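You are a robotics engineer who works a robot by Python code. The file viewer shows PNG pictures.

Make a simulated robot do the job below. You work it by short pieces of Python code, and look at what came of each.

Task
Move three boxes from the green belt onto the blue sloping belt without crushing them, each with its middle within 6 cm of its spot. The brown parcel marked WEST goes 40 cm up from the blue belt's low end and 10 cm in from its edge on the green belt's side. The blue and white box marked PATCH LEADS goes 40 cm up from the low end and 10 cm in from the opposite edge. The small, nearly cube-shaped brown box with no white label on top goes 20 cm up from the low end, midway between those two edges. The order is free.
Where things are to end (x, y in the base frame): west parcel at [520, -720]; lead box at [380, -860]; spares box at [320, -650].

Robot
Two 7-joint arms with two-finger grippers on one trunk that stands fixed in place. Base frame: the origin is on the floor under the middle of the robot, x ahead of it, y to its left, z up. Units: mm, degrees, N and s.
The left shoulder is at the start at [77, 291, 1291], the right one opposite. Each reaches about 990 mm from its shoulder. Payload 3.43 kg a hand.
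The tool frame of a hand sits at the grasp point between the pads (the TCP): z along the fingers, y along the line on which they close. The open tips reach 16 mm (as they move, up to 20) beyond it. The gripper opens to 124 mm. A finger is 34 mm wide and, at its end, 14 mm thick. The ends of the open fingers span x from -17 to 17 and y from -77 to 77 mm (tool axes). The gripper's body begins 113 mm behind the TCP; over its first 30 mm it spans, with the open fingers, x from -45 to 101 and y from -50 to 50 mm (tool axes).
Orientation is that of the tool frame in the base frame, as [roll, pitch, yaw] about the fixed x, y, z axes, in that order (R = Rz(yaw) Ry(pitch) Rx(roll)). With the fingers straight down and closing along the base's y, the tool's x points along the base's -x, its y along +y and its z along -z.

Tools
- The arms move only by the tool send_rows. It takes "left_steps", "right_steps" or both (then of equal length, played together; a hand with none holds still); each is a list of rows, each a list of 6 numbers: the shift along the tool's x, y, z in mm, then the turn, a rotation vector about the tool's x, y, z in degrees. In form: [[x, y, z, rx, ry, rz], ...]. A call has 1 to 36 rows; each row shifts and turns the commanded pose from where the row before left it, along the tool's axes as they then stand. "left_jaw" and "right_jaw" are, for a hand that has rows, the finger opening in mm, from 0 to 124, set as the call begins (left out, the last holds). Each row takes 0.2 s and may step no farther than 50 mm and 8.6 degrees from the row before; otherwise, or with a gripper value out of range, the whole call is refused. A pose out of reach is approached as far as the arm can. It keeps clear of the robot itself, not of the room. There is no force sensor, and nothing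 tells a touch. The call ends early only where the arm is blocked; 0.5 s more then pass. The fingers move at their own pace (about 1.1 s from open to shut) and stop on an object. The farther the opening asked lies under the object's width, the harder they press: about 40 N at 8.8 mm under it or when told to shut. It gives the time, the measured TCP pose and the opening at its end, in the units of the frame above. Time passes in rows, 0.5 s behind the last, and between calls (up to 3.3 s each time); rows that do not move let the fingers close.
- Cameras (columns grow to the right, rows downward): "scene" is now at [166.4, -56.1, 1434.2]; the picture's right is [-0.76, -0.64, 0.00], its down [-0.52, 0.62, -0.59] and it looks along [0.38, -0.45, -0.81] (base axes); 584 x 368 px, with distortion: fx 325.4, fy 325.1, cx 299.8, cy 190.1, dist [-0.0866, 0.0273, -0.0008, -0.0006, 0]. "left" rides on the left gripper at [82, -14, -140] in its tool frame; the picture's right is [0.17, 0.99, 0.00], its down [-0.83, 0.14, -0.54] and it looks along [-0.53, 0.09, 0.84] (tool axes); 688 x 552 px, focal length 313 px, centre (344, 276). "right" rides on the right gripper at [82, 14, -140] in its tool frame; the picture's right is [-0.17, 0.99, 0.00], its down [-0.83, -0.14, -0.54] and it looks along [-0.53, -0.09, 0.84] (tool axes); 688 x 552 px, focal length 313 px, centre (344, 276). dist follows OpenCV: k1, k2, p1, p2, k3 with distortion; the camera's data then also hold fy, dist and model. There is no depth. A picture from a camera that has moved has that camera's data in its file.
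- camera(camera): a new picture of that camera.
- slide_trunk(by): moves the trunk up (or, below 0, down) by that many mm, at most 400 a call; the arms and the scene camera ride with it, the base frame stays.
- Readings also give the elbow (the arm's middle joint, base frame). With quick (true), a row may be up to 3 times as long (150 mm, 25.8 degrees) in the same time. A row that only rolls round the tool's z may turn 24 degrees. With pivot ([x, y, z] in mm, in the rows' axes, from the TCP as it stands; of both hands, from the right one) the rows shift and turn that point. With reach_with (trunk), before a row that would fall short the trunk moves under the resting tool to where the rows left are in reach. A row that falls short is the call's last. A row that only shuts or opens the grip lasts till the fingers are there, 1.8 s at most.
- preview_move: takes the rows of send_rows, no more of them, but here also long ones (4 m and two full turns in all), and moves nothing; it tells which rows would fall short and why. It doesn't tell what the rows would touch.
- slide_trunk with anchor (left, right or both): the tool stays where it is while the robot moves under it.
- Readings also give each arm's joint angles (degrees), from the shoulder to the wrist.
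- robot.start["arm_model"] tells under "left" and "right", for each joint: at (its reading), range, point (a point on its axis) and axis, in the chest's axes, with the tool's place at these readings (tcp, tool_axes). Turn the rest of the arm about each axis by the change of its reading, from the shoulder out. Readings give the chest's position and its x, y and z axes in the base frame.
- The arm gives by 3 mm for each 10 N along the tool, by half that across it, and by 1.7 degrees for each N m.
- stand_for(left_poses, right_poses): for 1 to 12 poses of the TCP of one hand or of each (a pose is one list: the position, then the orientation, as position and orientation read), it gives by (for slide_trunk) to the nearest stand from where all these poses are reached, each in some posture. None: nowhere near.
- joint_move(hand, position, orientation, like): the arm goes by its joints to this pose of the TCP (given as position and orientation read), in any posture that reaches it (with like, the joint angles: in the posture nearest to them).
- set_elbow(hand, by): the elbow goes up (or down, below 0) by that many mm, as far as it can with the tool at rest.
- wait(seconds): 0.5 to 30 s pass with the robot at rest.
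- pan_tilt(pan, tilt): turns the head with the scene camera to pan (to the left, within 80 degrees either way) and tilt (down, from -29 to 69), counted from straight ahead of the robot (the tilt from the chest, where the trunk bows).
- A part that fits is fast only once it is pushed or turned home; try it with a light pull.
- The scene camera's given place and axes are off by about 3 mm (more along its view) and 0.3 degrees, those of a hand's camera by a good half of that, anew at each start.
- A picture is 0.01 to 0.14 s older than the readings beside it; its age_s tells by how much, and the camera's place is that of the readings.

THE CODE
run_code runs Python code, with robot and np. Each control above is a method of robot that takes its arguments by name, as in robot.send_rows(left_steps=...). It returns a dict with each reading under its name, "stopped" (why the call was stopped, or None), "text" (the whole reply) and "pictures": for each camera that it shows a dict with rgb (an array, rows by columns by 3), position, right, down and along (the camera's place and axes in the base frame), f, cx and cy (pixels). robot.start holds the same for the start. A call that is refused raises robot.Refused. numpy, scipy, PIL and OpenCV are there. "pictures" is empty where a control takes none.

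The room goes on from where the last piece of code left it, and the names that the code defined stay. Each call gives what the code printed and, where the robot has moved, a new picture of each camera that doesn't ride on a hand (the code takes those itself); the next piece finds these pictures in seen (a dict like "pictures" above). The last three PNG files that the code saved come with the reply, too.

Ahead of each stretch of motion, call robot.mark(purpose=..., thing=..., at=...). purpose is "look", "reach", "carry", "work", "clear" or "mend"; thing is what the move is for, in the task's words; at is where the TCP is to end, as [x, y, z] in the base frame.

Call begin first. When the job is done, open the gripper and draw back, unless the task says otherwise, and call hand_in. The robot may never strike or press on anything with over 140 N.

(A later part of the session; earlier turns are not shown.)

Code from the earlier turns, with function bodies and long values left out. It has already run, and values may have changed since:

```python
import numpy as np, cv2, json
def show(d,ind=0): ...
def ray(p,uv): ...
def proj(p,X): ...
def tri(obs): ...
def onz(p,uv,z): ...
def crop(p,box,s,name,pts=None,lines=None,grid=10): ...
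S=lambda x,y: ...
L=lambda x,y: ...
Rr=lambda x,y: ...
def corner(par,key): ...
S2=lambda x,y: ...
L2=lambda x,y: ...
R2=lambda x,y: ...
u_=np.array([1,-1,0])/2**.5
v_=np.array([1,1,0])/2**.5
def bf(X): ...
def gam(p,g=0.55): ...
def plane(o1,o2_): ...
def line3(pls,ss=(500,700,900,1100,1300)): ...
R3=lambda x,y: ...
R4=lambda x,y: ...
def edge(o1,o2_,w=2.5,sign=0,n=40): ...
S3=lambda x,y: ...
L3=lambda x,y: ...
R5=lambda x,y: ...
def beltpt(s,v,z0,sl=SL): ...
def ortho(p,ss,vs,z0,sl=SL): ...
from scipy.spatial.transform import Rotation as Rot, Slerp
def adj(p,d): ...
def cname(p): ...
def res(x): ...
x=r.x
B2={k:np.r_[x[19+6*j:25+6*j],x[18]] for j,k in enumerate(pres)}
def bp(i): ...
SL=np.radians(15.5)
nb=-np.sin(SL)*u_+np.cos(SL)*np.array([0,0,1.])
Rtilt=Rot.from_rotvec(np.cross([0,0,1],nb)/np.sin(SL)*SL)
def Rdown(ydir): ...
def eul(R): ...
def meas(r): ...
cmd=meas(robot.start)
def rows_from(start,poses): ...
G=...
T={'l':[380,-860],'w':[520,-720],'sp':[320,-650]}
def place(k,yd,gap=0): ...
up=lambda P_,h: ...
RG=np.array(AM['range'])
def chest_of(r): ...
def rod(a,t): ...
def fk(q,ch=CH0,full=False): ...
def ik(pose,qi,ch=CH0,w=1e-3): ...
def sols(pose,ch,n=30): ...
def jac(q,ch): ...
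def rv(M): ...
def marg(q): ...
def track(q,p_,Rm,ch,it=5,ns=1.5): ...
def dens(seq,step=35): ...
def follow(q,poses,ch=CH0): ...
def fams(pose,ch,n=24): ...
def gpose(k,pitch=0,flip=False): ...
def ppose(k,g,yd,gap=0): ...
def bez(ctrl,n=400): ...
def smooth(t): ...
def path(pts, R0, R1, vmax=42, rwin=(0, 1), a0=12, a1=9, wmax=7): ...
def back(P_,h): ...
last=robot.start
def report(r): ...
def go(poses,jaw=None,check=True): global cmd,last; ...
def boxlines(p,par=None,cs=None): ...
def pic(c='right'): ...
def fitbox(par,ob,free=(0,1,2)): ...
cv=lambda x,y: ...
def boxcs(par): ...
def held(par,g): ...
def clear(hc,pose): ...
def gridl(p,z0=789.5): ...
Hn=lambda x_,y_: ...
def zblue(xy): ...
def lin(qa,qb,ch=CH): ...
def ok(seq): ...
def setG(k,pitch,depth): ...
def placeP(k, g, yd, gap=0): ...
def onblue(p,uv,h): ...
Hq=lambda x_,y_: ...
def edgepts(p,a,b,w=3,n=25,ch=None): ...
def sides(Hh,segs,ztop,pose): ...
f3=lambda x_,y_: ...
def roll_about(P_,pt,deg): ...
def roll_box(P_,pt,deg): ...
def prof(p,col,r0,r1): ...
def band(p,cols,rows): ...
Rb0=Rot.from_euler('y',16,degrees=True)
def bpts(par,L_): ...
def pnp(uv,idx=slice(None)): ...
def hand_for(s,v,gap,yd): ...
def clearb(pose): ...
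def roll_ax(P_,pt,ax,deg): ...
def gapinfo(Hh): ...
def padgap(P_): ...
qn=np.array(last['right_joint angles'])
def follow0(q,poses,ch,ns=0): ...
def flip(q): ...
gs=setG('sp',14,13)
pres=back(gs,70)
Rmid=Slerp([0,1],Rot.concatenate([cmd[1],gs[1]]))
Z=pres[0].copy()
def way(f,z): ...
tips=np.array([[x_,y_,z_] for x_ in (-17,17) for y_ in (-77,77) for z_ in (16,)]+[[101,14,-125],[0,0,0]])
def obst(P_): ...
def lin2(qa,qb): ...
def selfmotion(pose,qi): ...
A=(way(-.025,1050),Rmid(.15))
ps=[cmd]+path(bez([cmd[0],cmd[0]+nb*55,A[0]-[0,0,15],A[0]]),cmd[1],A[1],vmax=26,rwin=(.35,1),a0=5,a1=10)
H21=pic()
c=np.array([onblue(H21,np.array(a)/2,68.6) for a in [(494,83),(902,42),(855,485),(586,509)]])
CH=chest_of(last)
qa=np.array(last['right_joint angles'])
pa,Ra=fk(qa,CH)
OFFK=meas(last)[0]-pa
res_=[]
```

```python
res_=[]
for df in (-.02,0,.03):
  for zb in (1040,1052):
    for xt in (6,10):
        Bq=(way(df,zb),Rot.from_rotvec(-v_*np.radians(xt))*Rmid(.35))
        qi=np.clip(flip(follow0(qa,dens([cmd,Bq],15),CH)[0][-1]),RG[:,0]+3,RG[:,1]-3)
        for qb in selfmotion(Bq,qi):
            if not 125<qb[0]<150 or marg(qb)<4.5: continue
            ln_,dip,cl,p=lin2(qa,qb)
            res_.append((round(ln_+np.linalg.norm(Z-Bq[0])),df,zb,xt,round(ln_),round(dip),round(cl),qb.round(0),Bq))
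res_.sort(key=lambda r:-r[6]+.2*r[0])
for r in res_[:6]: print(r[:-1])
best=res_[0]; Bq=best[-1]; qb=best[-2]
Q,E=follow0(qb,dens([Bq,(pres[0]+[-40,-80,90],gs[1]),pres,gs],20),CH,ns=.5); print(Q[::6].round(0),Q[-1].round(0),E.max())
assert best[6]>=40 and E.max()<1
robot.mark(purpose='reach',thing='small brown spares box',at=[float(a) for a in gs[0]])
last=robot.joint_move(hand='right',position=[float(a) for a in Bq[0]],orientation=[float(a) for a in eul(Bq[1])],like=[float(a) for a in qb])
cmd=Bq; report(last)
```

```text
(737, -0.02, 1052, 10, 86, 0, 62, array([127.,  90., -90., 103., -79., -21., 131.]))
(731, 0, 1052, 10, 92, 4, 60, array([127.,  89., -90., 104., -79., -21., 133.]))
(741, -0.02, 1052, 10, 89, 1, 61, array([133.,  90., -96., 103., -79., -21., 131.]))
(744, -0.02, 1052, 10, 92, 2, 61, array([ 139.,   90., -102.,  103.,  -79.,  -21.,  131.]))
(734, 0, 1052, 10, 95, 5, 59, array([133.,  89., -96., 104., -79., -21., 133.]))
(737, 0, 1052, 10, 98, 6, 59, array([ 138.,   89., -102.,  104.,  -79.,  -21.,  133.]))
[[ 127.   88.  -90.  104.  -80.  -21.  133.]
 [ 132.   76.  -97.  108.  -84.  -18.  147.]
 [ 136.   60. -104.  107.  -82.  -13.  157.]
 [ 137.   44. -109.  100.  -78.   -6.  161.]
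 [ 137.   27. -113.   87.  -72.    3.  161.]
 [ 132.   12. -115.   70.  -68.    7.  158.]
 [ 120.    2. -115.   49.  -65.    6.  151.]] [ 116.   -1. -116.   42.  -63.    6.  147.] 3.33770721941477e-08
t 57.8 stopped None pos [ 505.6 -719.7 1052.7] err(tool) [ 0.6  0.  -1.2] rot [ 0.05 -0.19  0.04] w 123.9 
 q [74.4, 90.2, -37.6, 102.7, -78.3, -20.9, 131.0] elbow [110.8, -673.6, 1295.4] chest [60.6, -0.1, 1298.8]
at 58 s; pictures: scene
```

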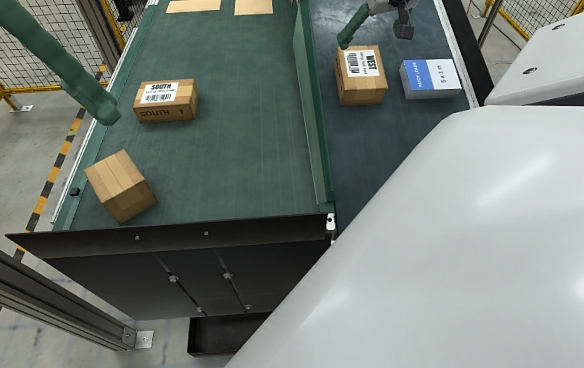

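```python
Sx=adj(pic('scene'),x[0:6])
for pitch in (10,14,18):
    gs=setG('sp',pitch,14); pres=back(gs,66)
    psB=path(bez([cmd[0],cmd[0]+[50,170,-15],back(gs,175)[0]+[-25,-90,0],pres[0]]),cmd[1],gs[1],vmax=44,rwin=(0,.85),a0=12,a1=8)
    print(pitch,len(psB),ok(psB+[gs]))
    for yd in (100,135):
        p_=placeP('sp',gs,yd); print('   ',yd,ok(psB+[gs,up(gs,110),(p_[0]+nb*90+v_*60,p_[1]),p_,(p_[0]+nb*100,p_[1])]))
crop(Sx,(70,20,470,235),3,'a.png',lines=boxlines(Sx,B2['sp'])+boxlines(Sx,B2['s']),grid=50)
```

```text
10 20 every row is in reach
    100 right hand would fall short: row 23, 24, 25 (row 23: joint 1, 5 at its end (1 is at the shoulder); short by 99.0 mm and 4.0 degrees; another posture of the arm reaches the last pose; with reach_with the robot looks for a place from which the rows are in reach)
    135 right hand would fall short: row 23, 24, 25 (row 23: joint 1, 5 at its end (1 is at the shoulder); short by 99.0 mm and 9.0 degrees; another posture of the arm reaches the last pose; with reach_with the robot looks for a place from which the rows are in reach)
14 20 every row is in reach
    100 every row is in reach
    135 every row is in reach
18 20 every row is in reach
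    100 every row is in reach
    135 every row is in reach
at 58 s; pictures: scene, a.png
```

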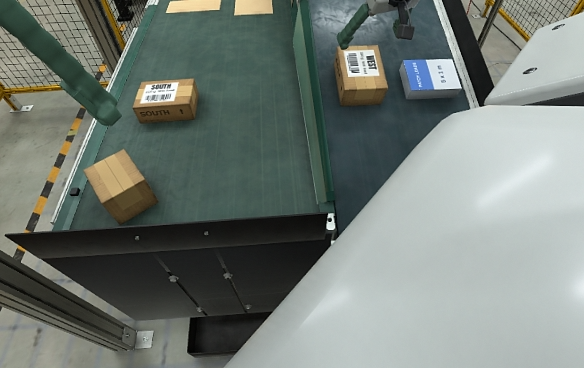

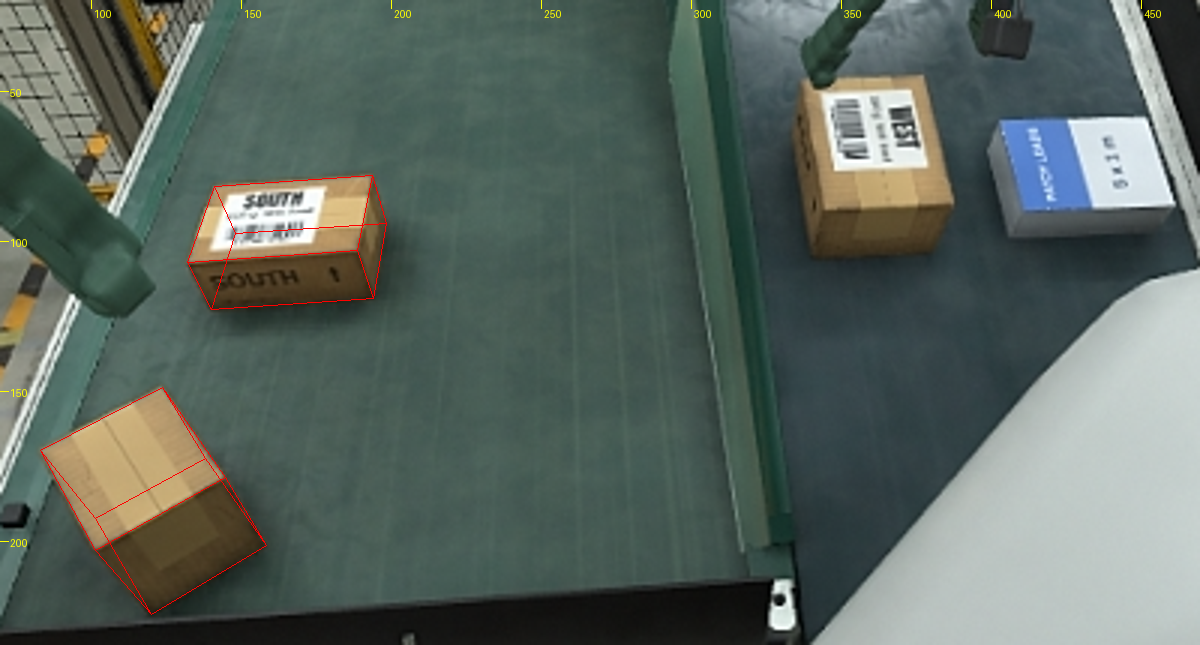

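```python
def grasp_sp(par,pitch=16,depth=12.,fwd=13):
    t=np.radians(par[2]); hd=np.array([np.cos(t),np.sin(t),0])
    G['sp']=(np.array([*par[:2],par[5]-depth])+hd*fwd,Rdown(par[2]+90)); return gpose('sp',pitch)
gs=grasp_sp(B2['sp']); pres=back(gs,55)
psB=path(bez([cmd[0],cmd[0]+[50,170,-15],back(gs,150)[0]+[-25,-90,0],pres[0]]),cmd[1],gs[1],vmax=44,rwin=(0,.85),a0=12,a1=8)
p_=placeP('sp',gs,135); t=ok(psB+[gs,up(gs,90),(p_[0]+nb*90+v_*60,p_[1]),p_,(p_[0]+nb*100,p_[1])]); print(t); assert t.startswith('every')
print([round(min((P_[:,2]-obst(P_)))) for P_ in [p+R.apply(tips) for p,R in psB]]); print(np.array([bf(p) for p,R in psB[::2]]))
robot.mark(purpose='reach',thing='small brown spares box',at=[float(a) for a in gs[0]])
go(psB)
H22=pic(); crop(gam(H22,.8),(0,0,688,552),2,'a.png',grid=50,lines=boxlines(H22,B2['sp']))
```

```text
every row is in reach
[65, 65, 66, 68, 69, 69, 139, 205, 201, 196, 191, 184, 176, 167, 155, 142, 130, 119, 112, 109]
[[ 864.3 -145.4 1051.4]
 [ 842.8 -103.2 1047.7]
 [ 807.8  -28.2 1041.3]
 [ 774.    50.2 1033.8]
 [ 741.8  129.1 1024.7]
 [ 711.   208.1 1012.9]
 [ 681.6  287.1  997.2]
 [ 654.6  364.1  974.8]
 [ 636.9  418.6  949.9]
 [ 629.6  444.3  931.8]]
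t 63.1 stopped None pos [ 760.8 -128.5  928.1] err(tool) [ 0.4 -0.6  0.4] rot [-0.    0.1  -0.02] w 123.9 
 q [121.3, 3.8, -110.9, 52.8, -67.3, 1.2, 150.8] elbow [463.1, -284.4, 1299.3] chest [59.6, 0.6, 1297.7]
at 63 s; pictures: scene, a.png
```

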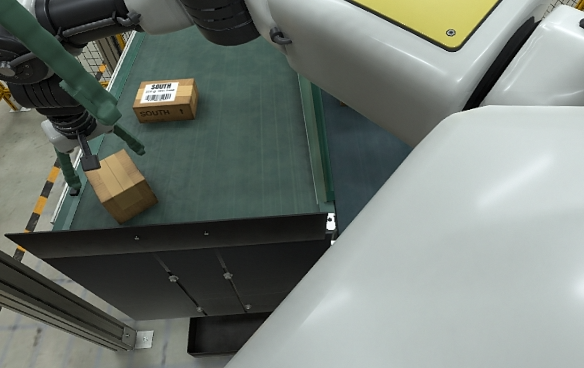

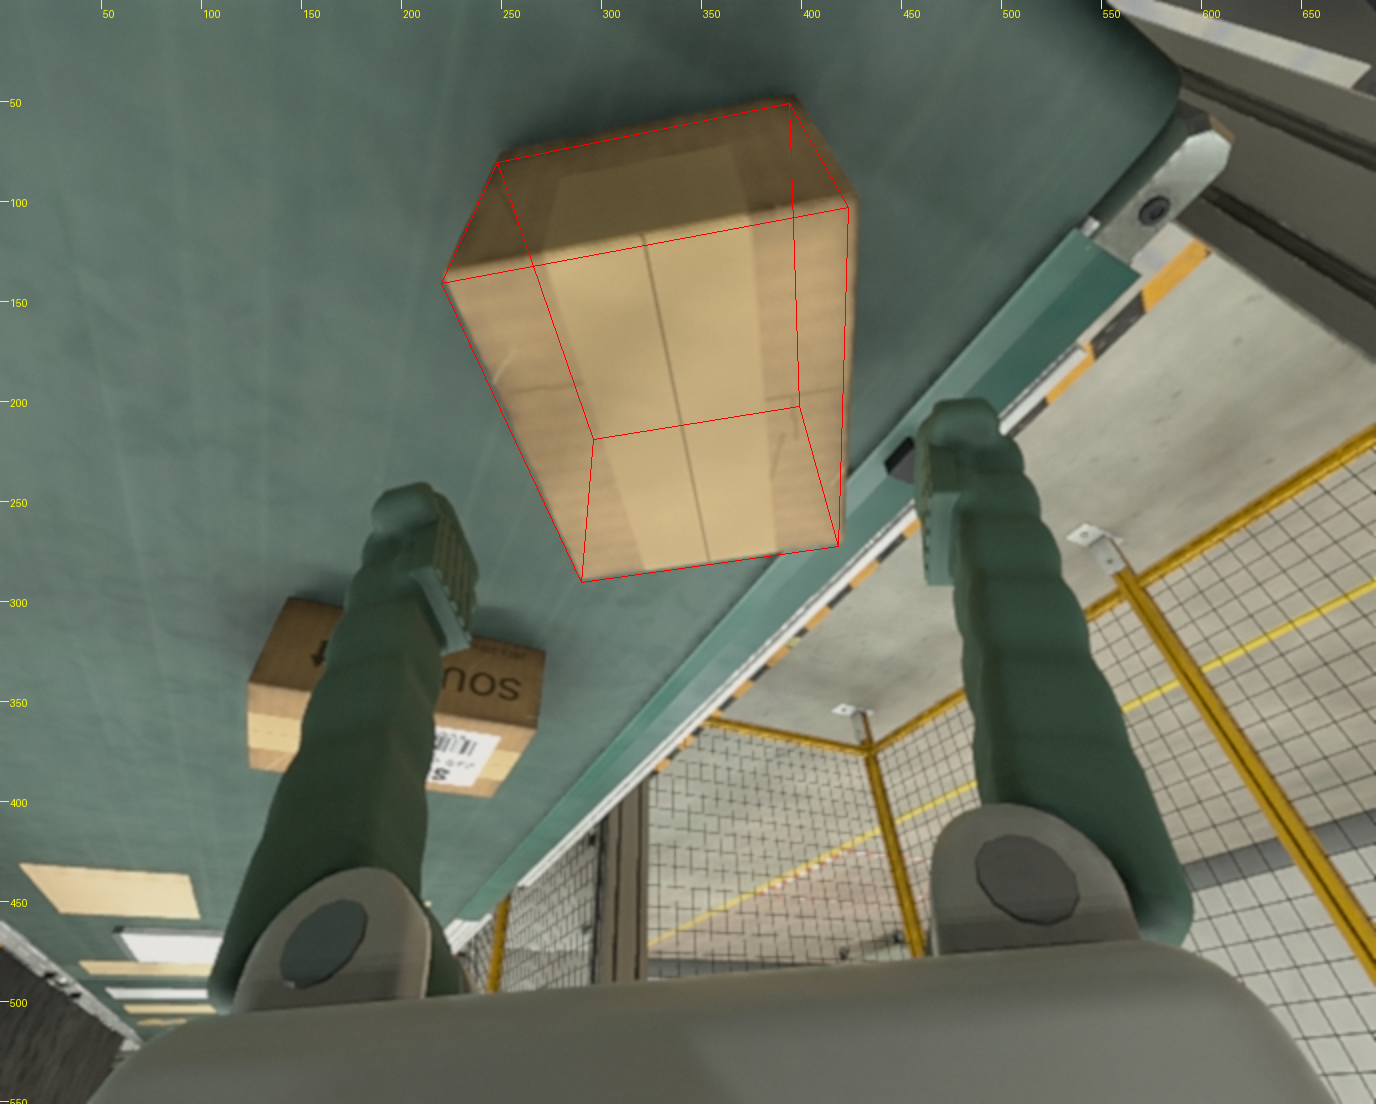

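```python
a_,b_,h_=118.8/2,98.6/2,88.5
L_=np.array([[a_,-b_,0],[a_,b_,0],[-a_,b_,0],[-a_,-b_,0],[a_,-b_,h_],[a_,b_,h_]])
xs=pnp(np.array([(443,277),(858,198),(843,544),(583,579),(501,153),(795,95)])/2)
Rbs=Rot.from_rotvec(np.radians(xs[3:6]))*Rb0
Bp=cmd[0]+cmd[1].apply(xs[:3]); print('top middle (commanded frame)',Bp.round(1),'model',B2['sp'].round(1))
par=B2['sp'].copy(); par[:2]=Bp[:2]; par[5]=(Bp[2]+par[5]+.4)/2
gs=grasp_sp(par); gs=(gs[0]+gs[1].apply([0,.9,0]),gs[1]); print(cmd[1].inv().apply(gs[0]-cmd[0]).round(1))
pts=bez([cmd[0],back(gs,40)[0],back(gs,25)[0],gs[0]])
robot.mark(purpose='reach',thing='small brown spares box',at=[float(a) for a in gs[0]])
go(path(pts,cmd[1],gs[1],vmax=18,a0=7,a1=4))
H23=pic(); crop(gam(H23,.8),(100,20,560,440),3,'a.png',grid=20)
```

```text
[ 9.84  1.08 39.26 -0.11  0.27  0.05] res 0.58
top middle (commanded frame) [ 762.6 -127.1  888.2] model [ 763.3 -128.3   -9.3  118.7   98.1  887.7  800.1]
[ 0.7  2.  54.4]
t 64.7 stopped None pos [ 775.3 -130.6  875.9] err(tool) [ 0.  -2.3  0.3] rot [-0.1   0.   -0.02] w 123.9 
 q [116.3, -0.3, -115.3, 42.6, -62.0, 3.8, 147.2] elbow [458.5, -260.3, 1262.4] chest [59.7, 0.5, 1297.2]
at 65 s; pictures: scene, a.png
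```

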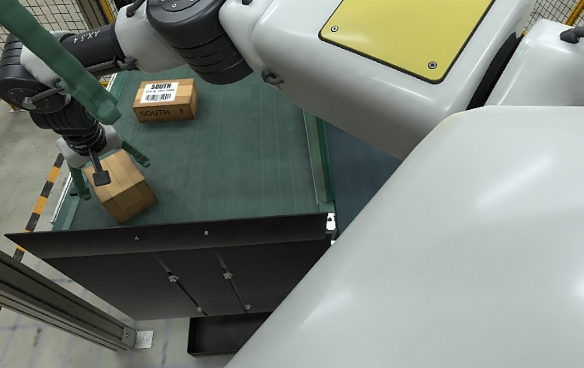

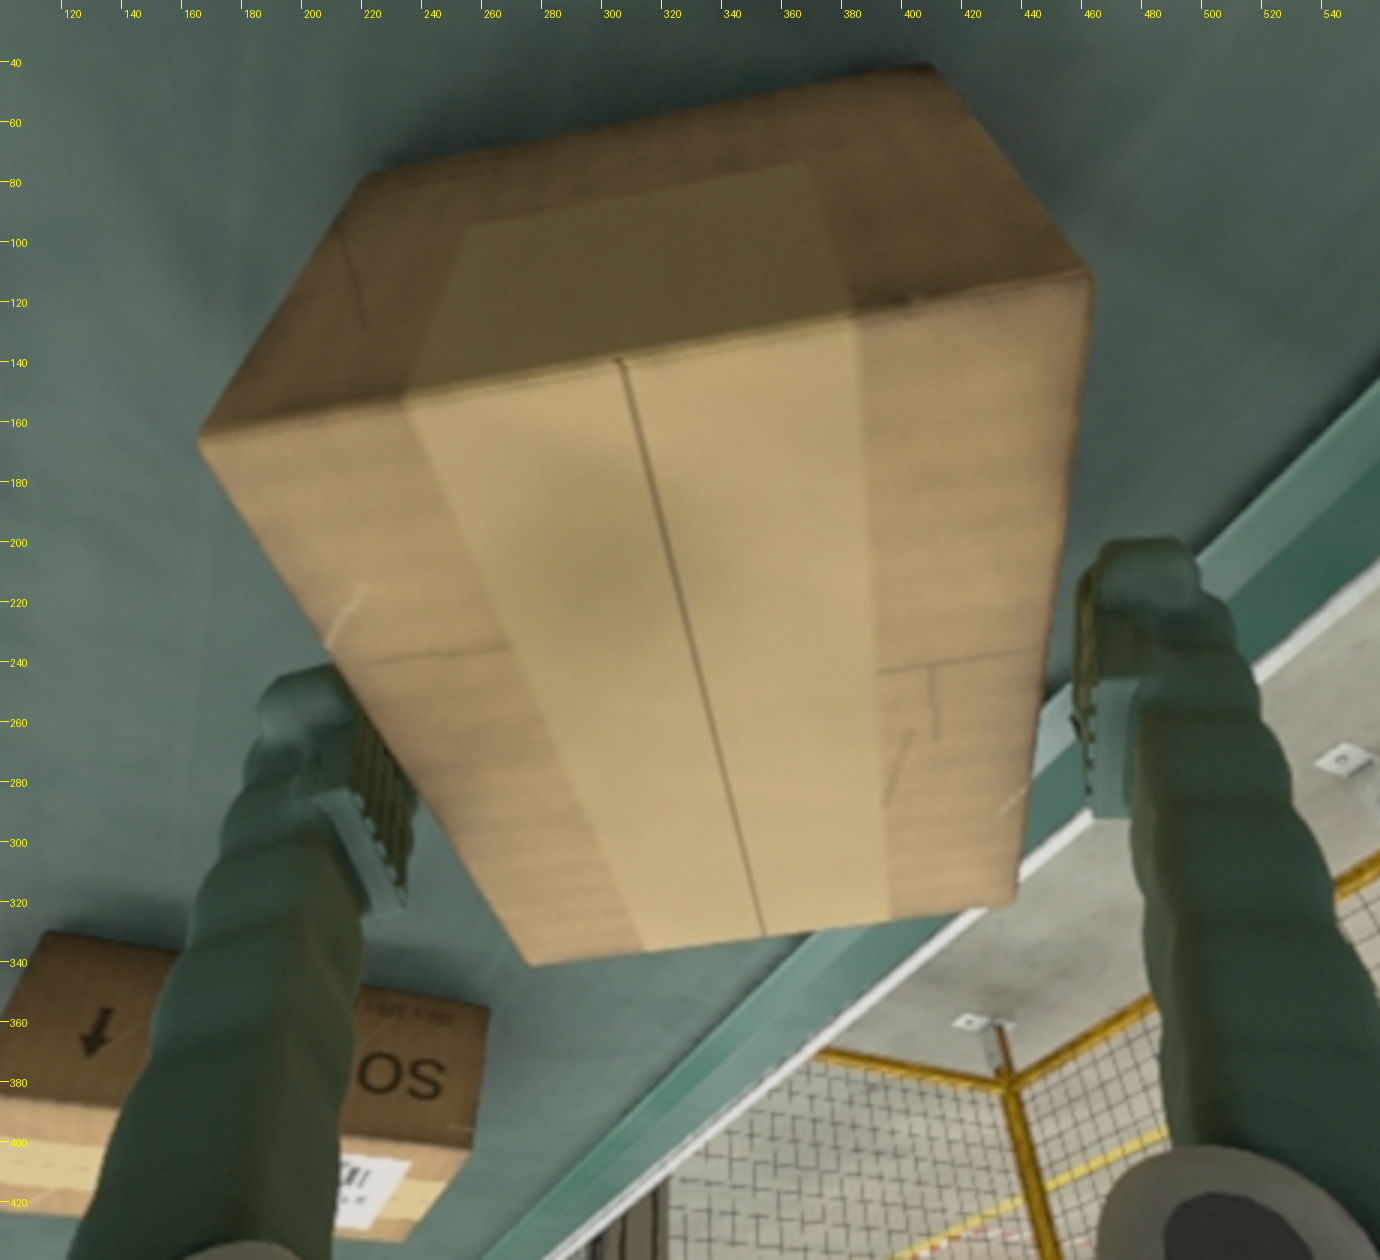

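```python
xs=pnp(np.array([(195,440),(1096,272),(1016,903),(531,968),(364,175),(932,61)])/3+[100,20])
zc=xs[2]-(12.5-xs[0])*np.tan(np.radians(16)); w0=108.4+2*.25*(-16-zc)/.86; print('contact height',round(zc,1),'expected contact opening',round(w0,1))
robot.mark(purpose='reach',thing='small brown spares box',at=[float(a) for a in gs[0]])
go([cmd],jaw=round(w0-4,1),check=False)
H24=pic(); crop(gam(H24,.8),(100,20,560,440),3,'a.png',grid=20)
```

```text
[  9.74  -0.   -15.48   0.26  -0.    -0.02] res 0.83
contact height -16.3 expected contact opening 108.6
t 65.5 stopped None pos [ 775.2 -130.3  875.9] err(tool) [ 0.2 -2.   0.2] rot [-0.33  0.   -0.11] w 106.9 
 q [116.3, -0.3, -115.2, 42.8, -61.9, 3.8, 147.2] elbow [458.5, -260.3, 1262.4] chest [59.7, 0.6, 1297.2]
at 66 s; pictures: scene, a.png
```

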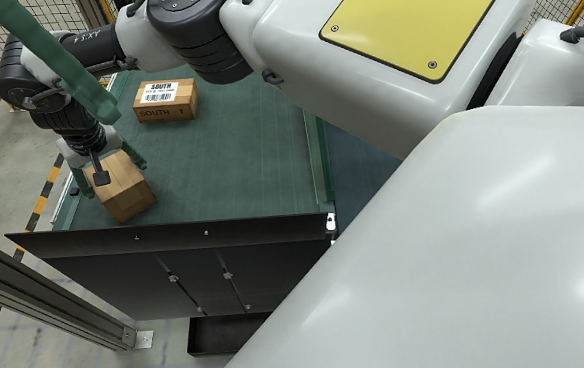

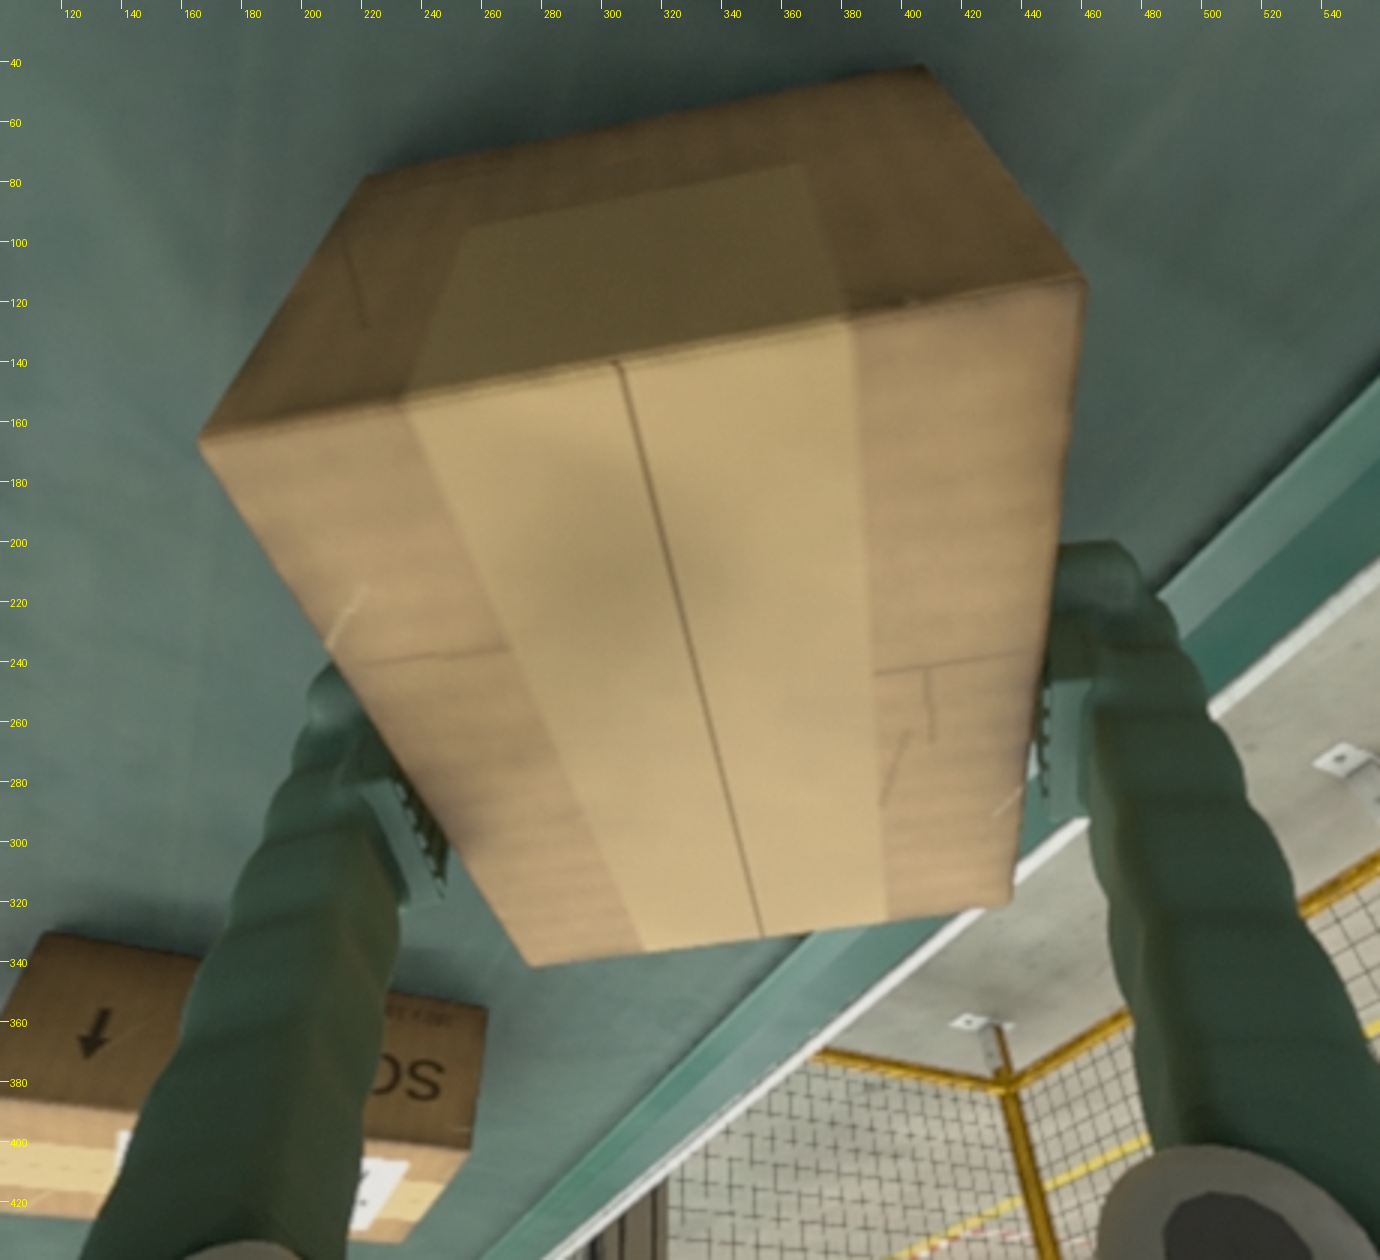

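```python
Rbs=Rot.from_rotvec(np.radians(xs[3:6]))*Rb0
pm,Rm_=meas(last); hgt=pm[2]-800+.3; print('TCP over belt',hgt)
Rb=Rb0; topc=np.array([xs[0],-.7,xs[2]]); pb=topc+Rb.apply([0,0,hgt-Rb.inv().apply(topc)[2]]); print(pb.round(1))
OFF=np.array([.3,-.8,.8])
s_t=np.array([320,-650,0])@u_+45*np.sin(SL); v_t=np.array([320,-650,0])@v_
Ps=hand_for(s_t,v_t,0,135); pre3=(Ps[0]+nb*20,Ps[1])
lift=(cmd[0]+[0,0,40]-v_*5,cmd[1])
ps1=path(bez([cmd[0],cmd[0]+[0,0,25],lift[0]]),cmd[1],cmd[1],vmax=20,a0=5,a1=8)
ps2=path(bez([lift[0],lift[0]+[0,0,75]-v_*110+u_*25,pre3[0]+nb*150+v_*130+u_*25,pre3[0]]),cmd[1],Ps[1],vmax=42,rwin=(.05,.85),a0=8,a1=6)
hs=np.array([pb+Rb.apply([sx*60,sy*50,-z]) for z in (90,0) for sx,sy in ((1,-1),(1,1),(-1,1),(-1,-1))])
print(len(ps2),[round(clear(hs,p)) for p in ps2]); print([round(((p+R.apply(np.vstack([hs,tips])))@u_).max()) for p,R in ps2])
t=ok(ps1+ps2+[Ps,(Ps[0]+nb*100,Ps[1])]); print(t); assert t.startswith('every')
robot.mark(purpose='carry',thing='small brown spares box',at=[float(a) for a in Ps[0]])
go(ps1)
H25=pic(); crop(gam(H25,.8),(100,20,560,440),3,'a.png',grid=20)
```

```text
TCP over belt 76.19999999999997
[34.1 -0.7 69.5]
23 [43, 49, 58, 70, 82, 93, 102, 110, 116, 121, 125, 94, 93, 92, 89, 84, 81, 69, 56, 43, 33, 26, 23]
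[707, 709, 712, 715, 719, 722, 726, 729, 733, 736, 738, 740, 740, 740, 741, 743, 744, 745, 747, 748, 749, 750, 750]
every row is in reach
t 66.8 stopped None pos [ 771.7 -132.3  915.4] err(tool) [ 0.5 -0.5  0.6] rot [-0.1  -0.1  -0.02] w 106.9 
 q [119.9, 2.4, -112.4, 48.3, -65.5, 2.6, 148.5] elbow [464.0, -275.6, 1290.6] chest [59.9, 0.5, 1297.2]
at 67 s; pictures: scene, a.png
```

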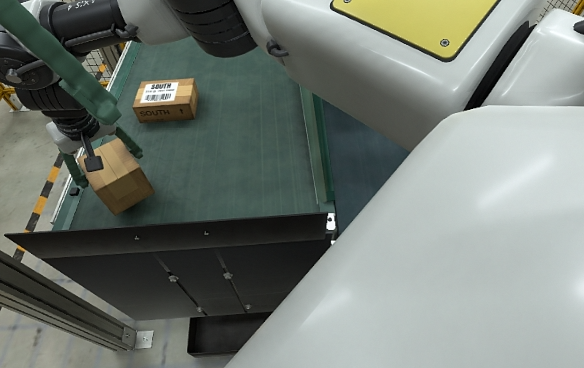

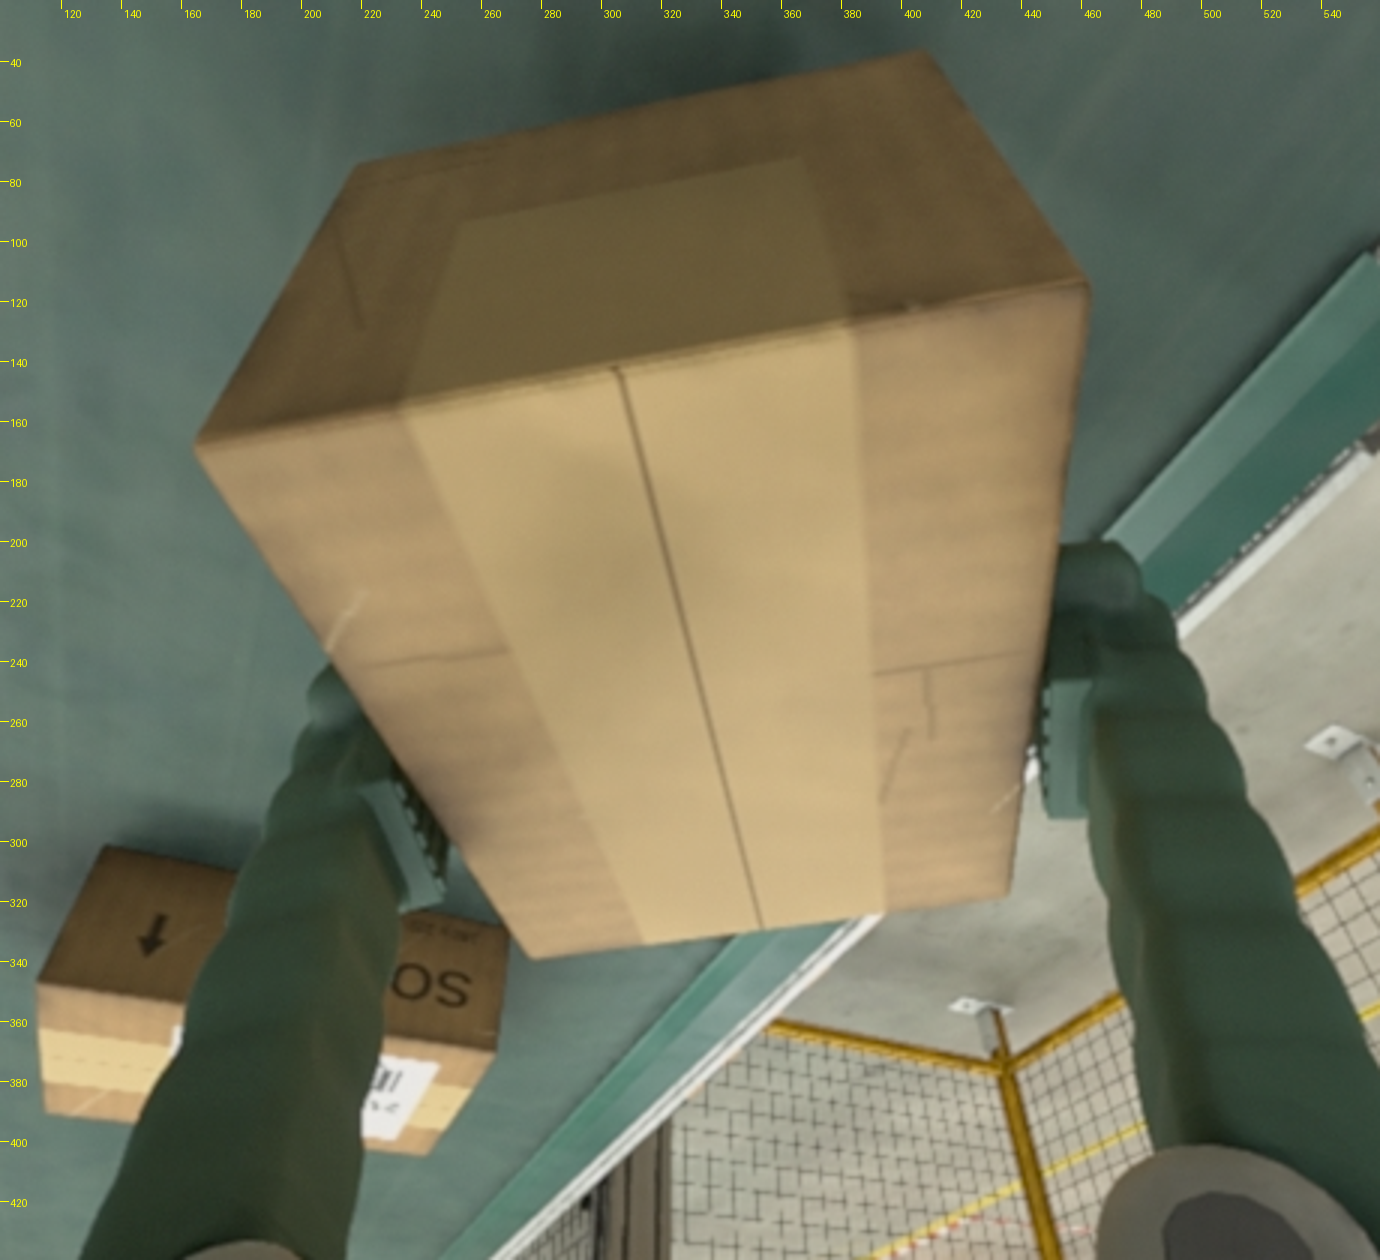

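```python
go(ps2)
H26=pic(); crop(gam(H26,.8),(100,20,560,440),3,'a.png',grid=20)
p_m=meas(last)[0]; print('height of TCP over belt',(p_m[2]-zblue(p_m))*np.cos(SL))
```

```text
t 71.8 stopped None pos [ 319.6 -631.   939. ] err(tool) [ 0.6 -1.6  0.3] rot [-0.07  0.12  0.05] w 106.9 
 q [125.6, 118.6, -104.2, 124.0, -63.9, -8.1, 45.7] elbow [-77.1, -644.1, 1263.0] chest [59.2, 0.5, 1301.9]
height of TCP over belt 96.60535095094822
at 72 s; pictures: scene, a.png
```

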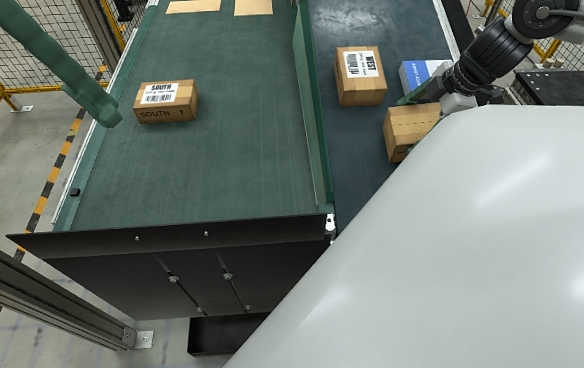

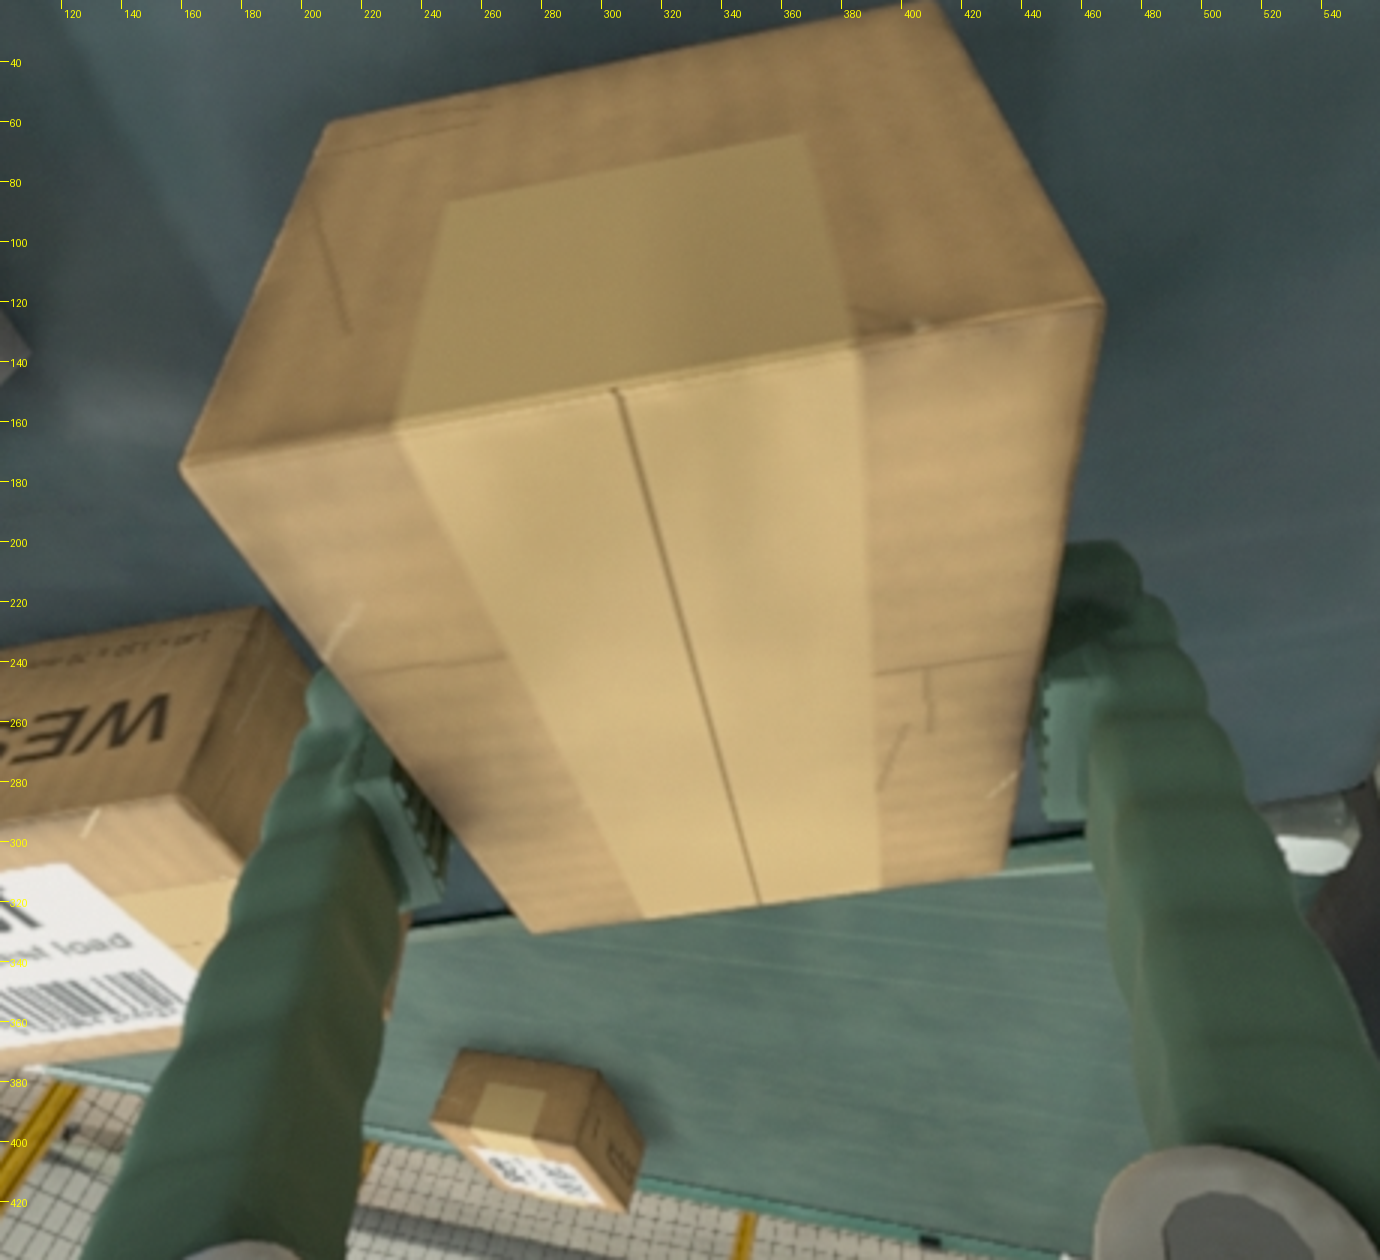

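```python
x26=pnp(np.array([(178,465),(1107,298),(1003,871),(534,935),(328,123)])/3+[100,20],slice(0,5))
pm,Rm_=meas(last); Rbn=Rm_*Rot.from_rotvec(np.radians(x26[3:6]))*Rb0; top=pm+Rm_.apply(x26[:3])
H_=88.6
def hb_(P_): return (P_[2]-zblue(P_))*np.cos(SL)
for nm,c in dict(far=[-60,0,H_],near=[60,0,H_],up=[0,-50,H_],down=[0,50,H_]).items(): print(nm,round(hb_(top+Rbn.apply(c)),1),bf(top+Rbn.apply(c)))
pin_b=Rbn.inv().apply(pm+Rm_.apply([13,0,-16.5])-top); print('pin in box',pin_b.round(1))
pin=top+Rbn.apply(pin_b); edge_=top+Rbn.apply([-60,0,H_])
# final flat box on its spot
base=s_t*u_+v_t*v_; base[2]=zblue(base); Rf=Rtilt*Rdown(135)
edge_f=base+Rf.apply([-60,0,0]); pin_f=base+Rf.apply(pin_b-[0,0,H_])
d1=edge_f-edge_; d2=pin_f-pin; print('to touch',bf(d1),'to flat',bf(d2))
d2=d2-nb*.8
pts=np.vstack([bez([cmd[0],cmd[0]+d1+nb*6,cmd[0]+d1]),np.linspace(cmd[0]+d1,cmd[0]+d2,30)[1:]])
robot.mark(purpose='carry',thing='small brown spares box',at=[float(a) for a in cmd[0]+d2])
go(path(pts,cmd[1],cmd[1],vmax=7,a0=4,a1=1.8))
H27=pic(); crop(gam(H27,.8),(100,20,560,440),3,'a.png',grid=20)
p_m=meas(last)[0]; print('height of TCP over belt',hb_(p_m))
```

```text
[ 10.12  -0.46 -14.13   0.33   6.17   0.09] res 0.93
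far 12.8 [ 695.5 -183.9  858.5]
near 25.9 [ 691.6 -303.1  871. ]
up 19.5 [ 741.7 -243.7  878.3]
down 19.2 [ 645.4 -243.3  851.2]
pin in box [ 3.6  0.4 -1.1]
to touch [  2.4  10.5 -12.6] to flat [  4.6   0.3 -18.7]
t 73.5 stopped None pos [ 322.8 -633.3  921.6] err(tool) [-0.3 -1.2 -1.7] rot [0.06 0.15 0.14] w 106.9 
 q [124.9, 117.7, -107.9, 122.3, -59.6, -9.4, 43.8] elbow [-73.4, -644.8, 1263.3] chest [59.0, 0.7, 1302.0]
height of TCP over belt 78.7988676915681
at 73 s; pictures: scene, a.png
```

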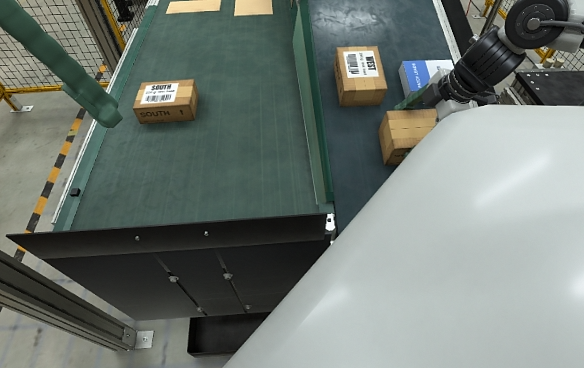

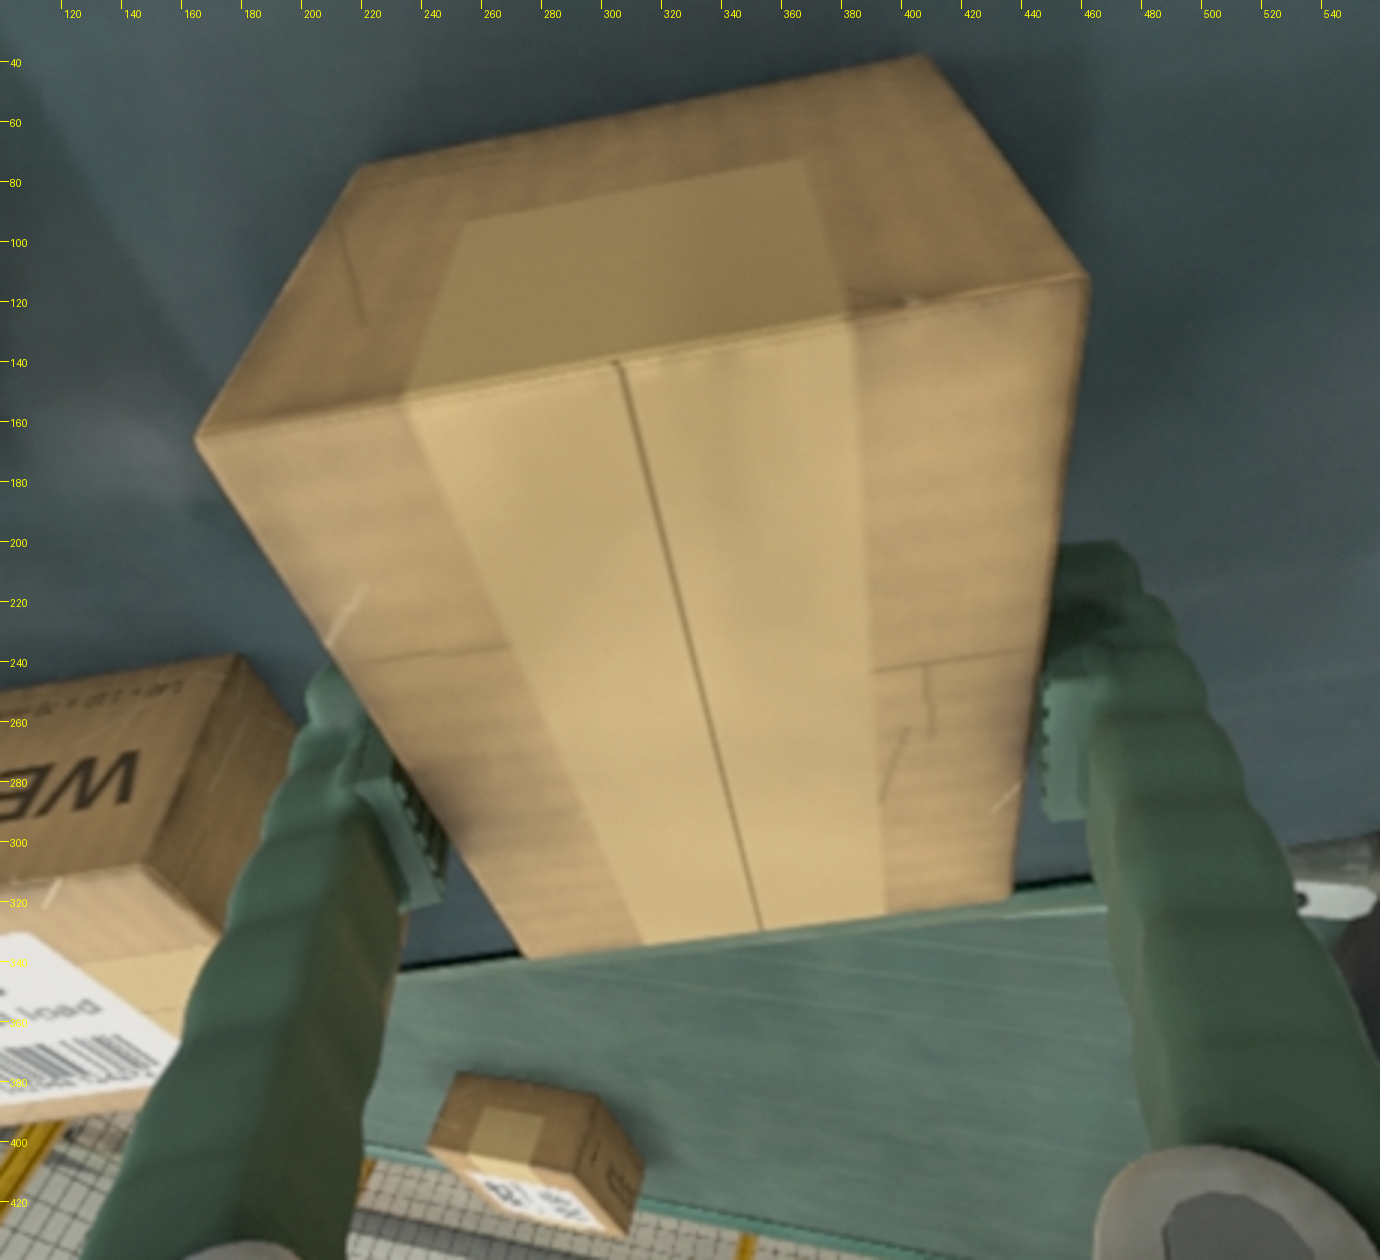

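```python
for ctrl in ([0,0,150],[20,-30,135],[40,-40,120],[0,0,100]):
    E_=(cmd[0]+u_*ctrl[0]+v_*ctrl[1]+nb*ctrl[2],cmd[1])
    ps=[cmd]+path(bez([cmd[0],cmd[0]+nb*70,E_[0]]),cmd[1],cmd[1],vmax=34,a0=6,a1=8)
    t=ok(ps); print(ctrl,t)
    if t.startswith('every'): break
assert t.startswith('every')
robot.mark(purpose='clear',thing='small brown spares box',at=[float(a) for a in E_[0]])
go(ps,jaw=124)
H28=pic(); crop(gam(H28,.8),(0,0,688,552),2,'a.png',grid=50)
```

```text
[0, 0, 150] every row is in reach
t 76.6 stopped None pos [ 294.3 -604.9 1063.9] err(tool) [ 0.4 -0.5  0.3] rot [-0.04  0.15  0.14] w 123.7 
 q [101.7, 124.7, -67.1, 134.9, -68.2, 8.2, 59.2] elbow [-103.2, -622.9, 1355.0] chest [60.9, -0.2, 1298.1]
at 77 s; pictures: scene, a.png
```

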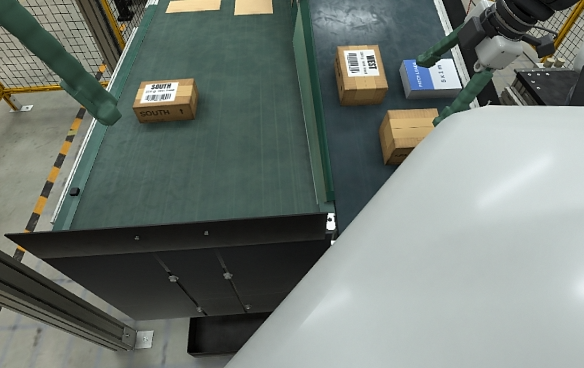

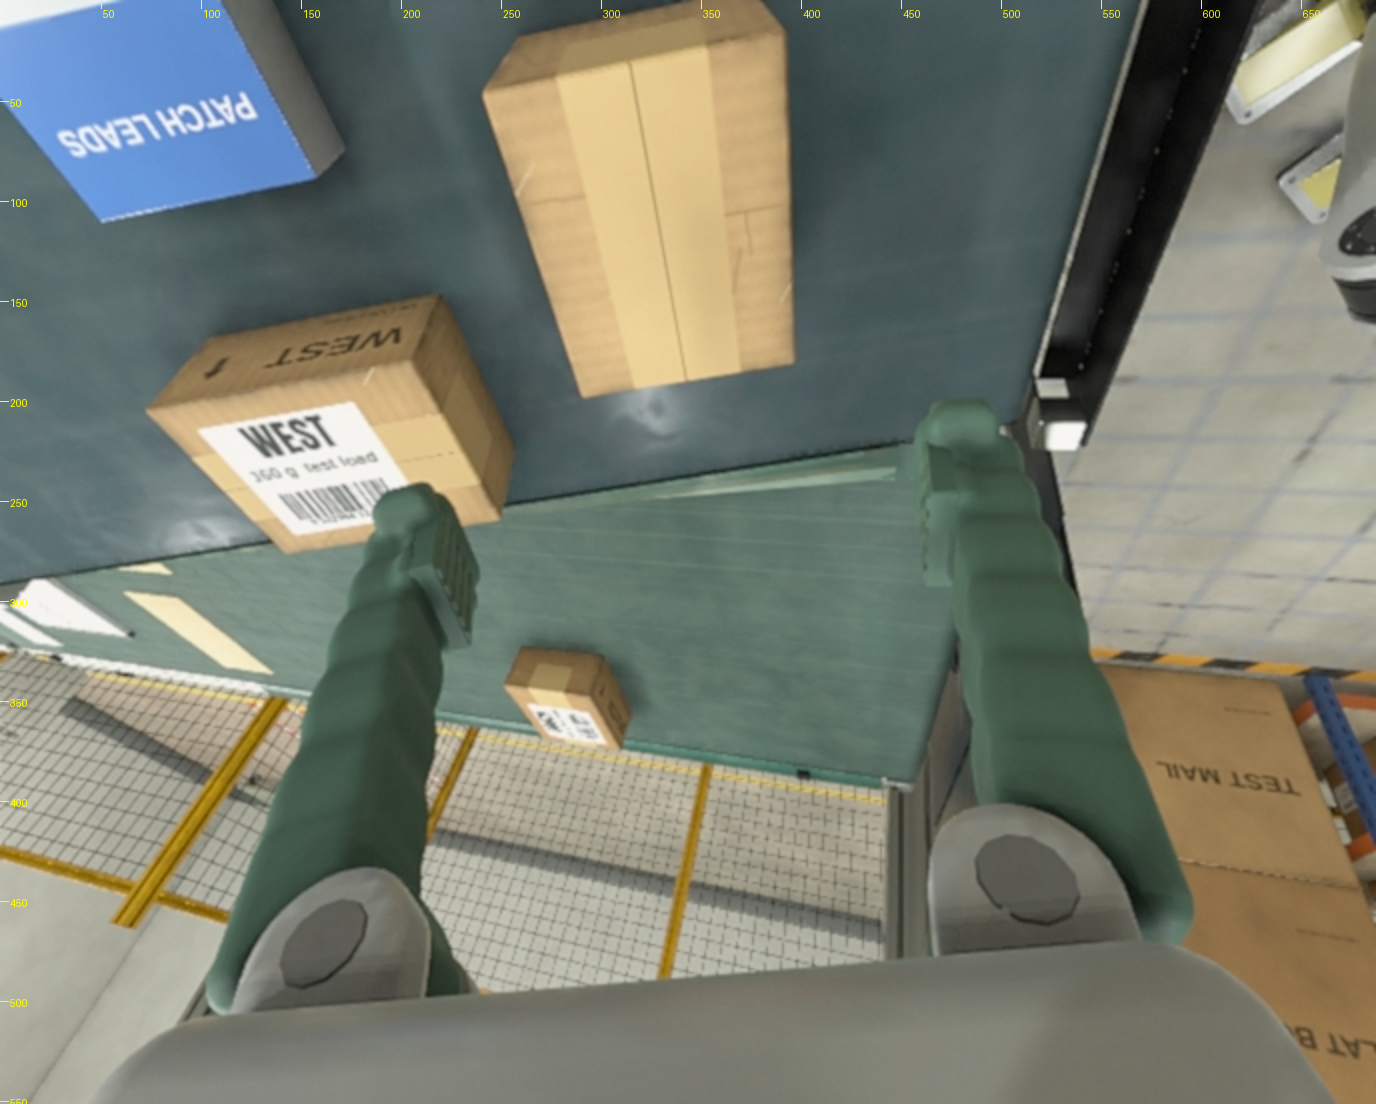

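```python
H29=pic()
def meas_top(Hh,cs,h,nm,tg):
    c=np.array([onblue(Hh,np.array(a)/2,h) for a in cs]); m=c.mean(0)-nb*h/2
    print(nm,'sides',np.linalg.norm(c-np.roll(c,-1,0),axis=1).round(1),'middle',m.round(1),'off',np.linalg.norm(m[:2]-tg).round(1)); return c
meas_top(H29,[(482,94),(787,29),(795,362),(583,398)],88.5,'spares',T['sp'])
meas_top(H29,[(145,410),(412,360),(501,520),(285,553)],68.6,'west',T['w'])
a,b=[onblue(H29,np.array(q)/2,38.7) for q in [(101,222),(317,179)]]
m=(a+b)/2-v_*70-nb*19.5; print('leads end',np.linalg.norm(a-b).round(1),'middle',m.round(1),'off',np.linalg.norm(m[:2]-T['l']).round(1))
Sf=adj(pic('scene'),x[0:6]); crop(Sf,(110,0,500,190),4,'a.png',lines=boxlines(Sf,B2['s']),grid=50)
crop(gam(H29,.8),(0,0,440,300),3,'b.png',grid=50)
```

```text
spares sides [ 99.4 118.1  98.7 118.6] middle [ 318.9 -651.2  888.5] off 1.6
west sides [140.2 109.4 140.4 108.4] middle [ 520.3 -723.4  931.8] off 3.4
leads end 100.6 middle [ 380.  -861.   915.6] off 1.0
at 77 s; pictures: a.png, b.png
```

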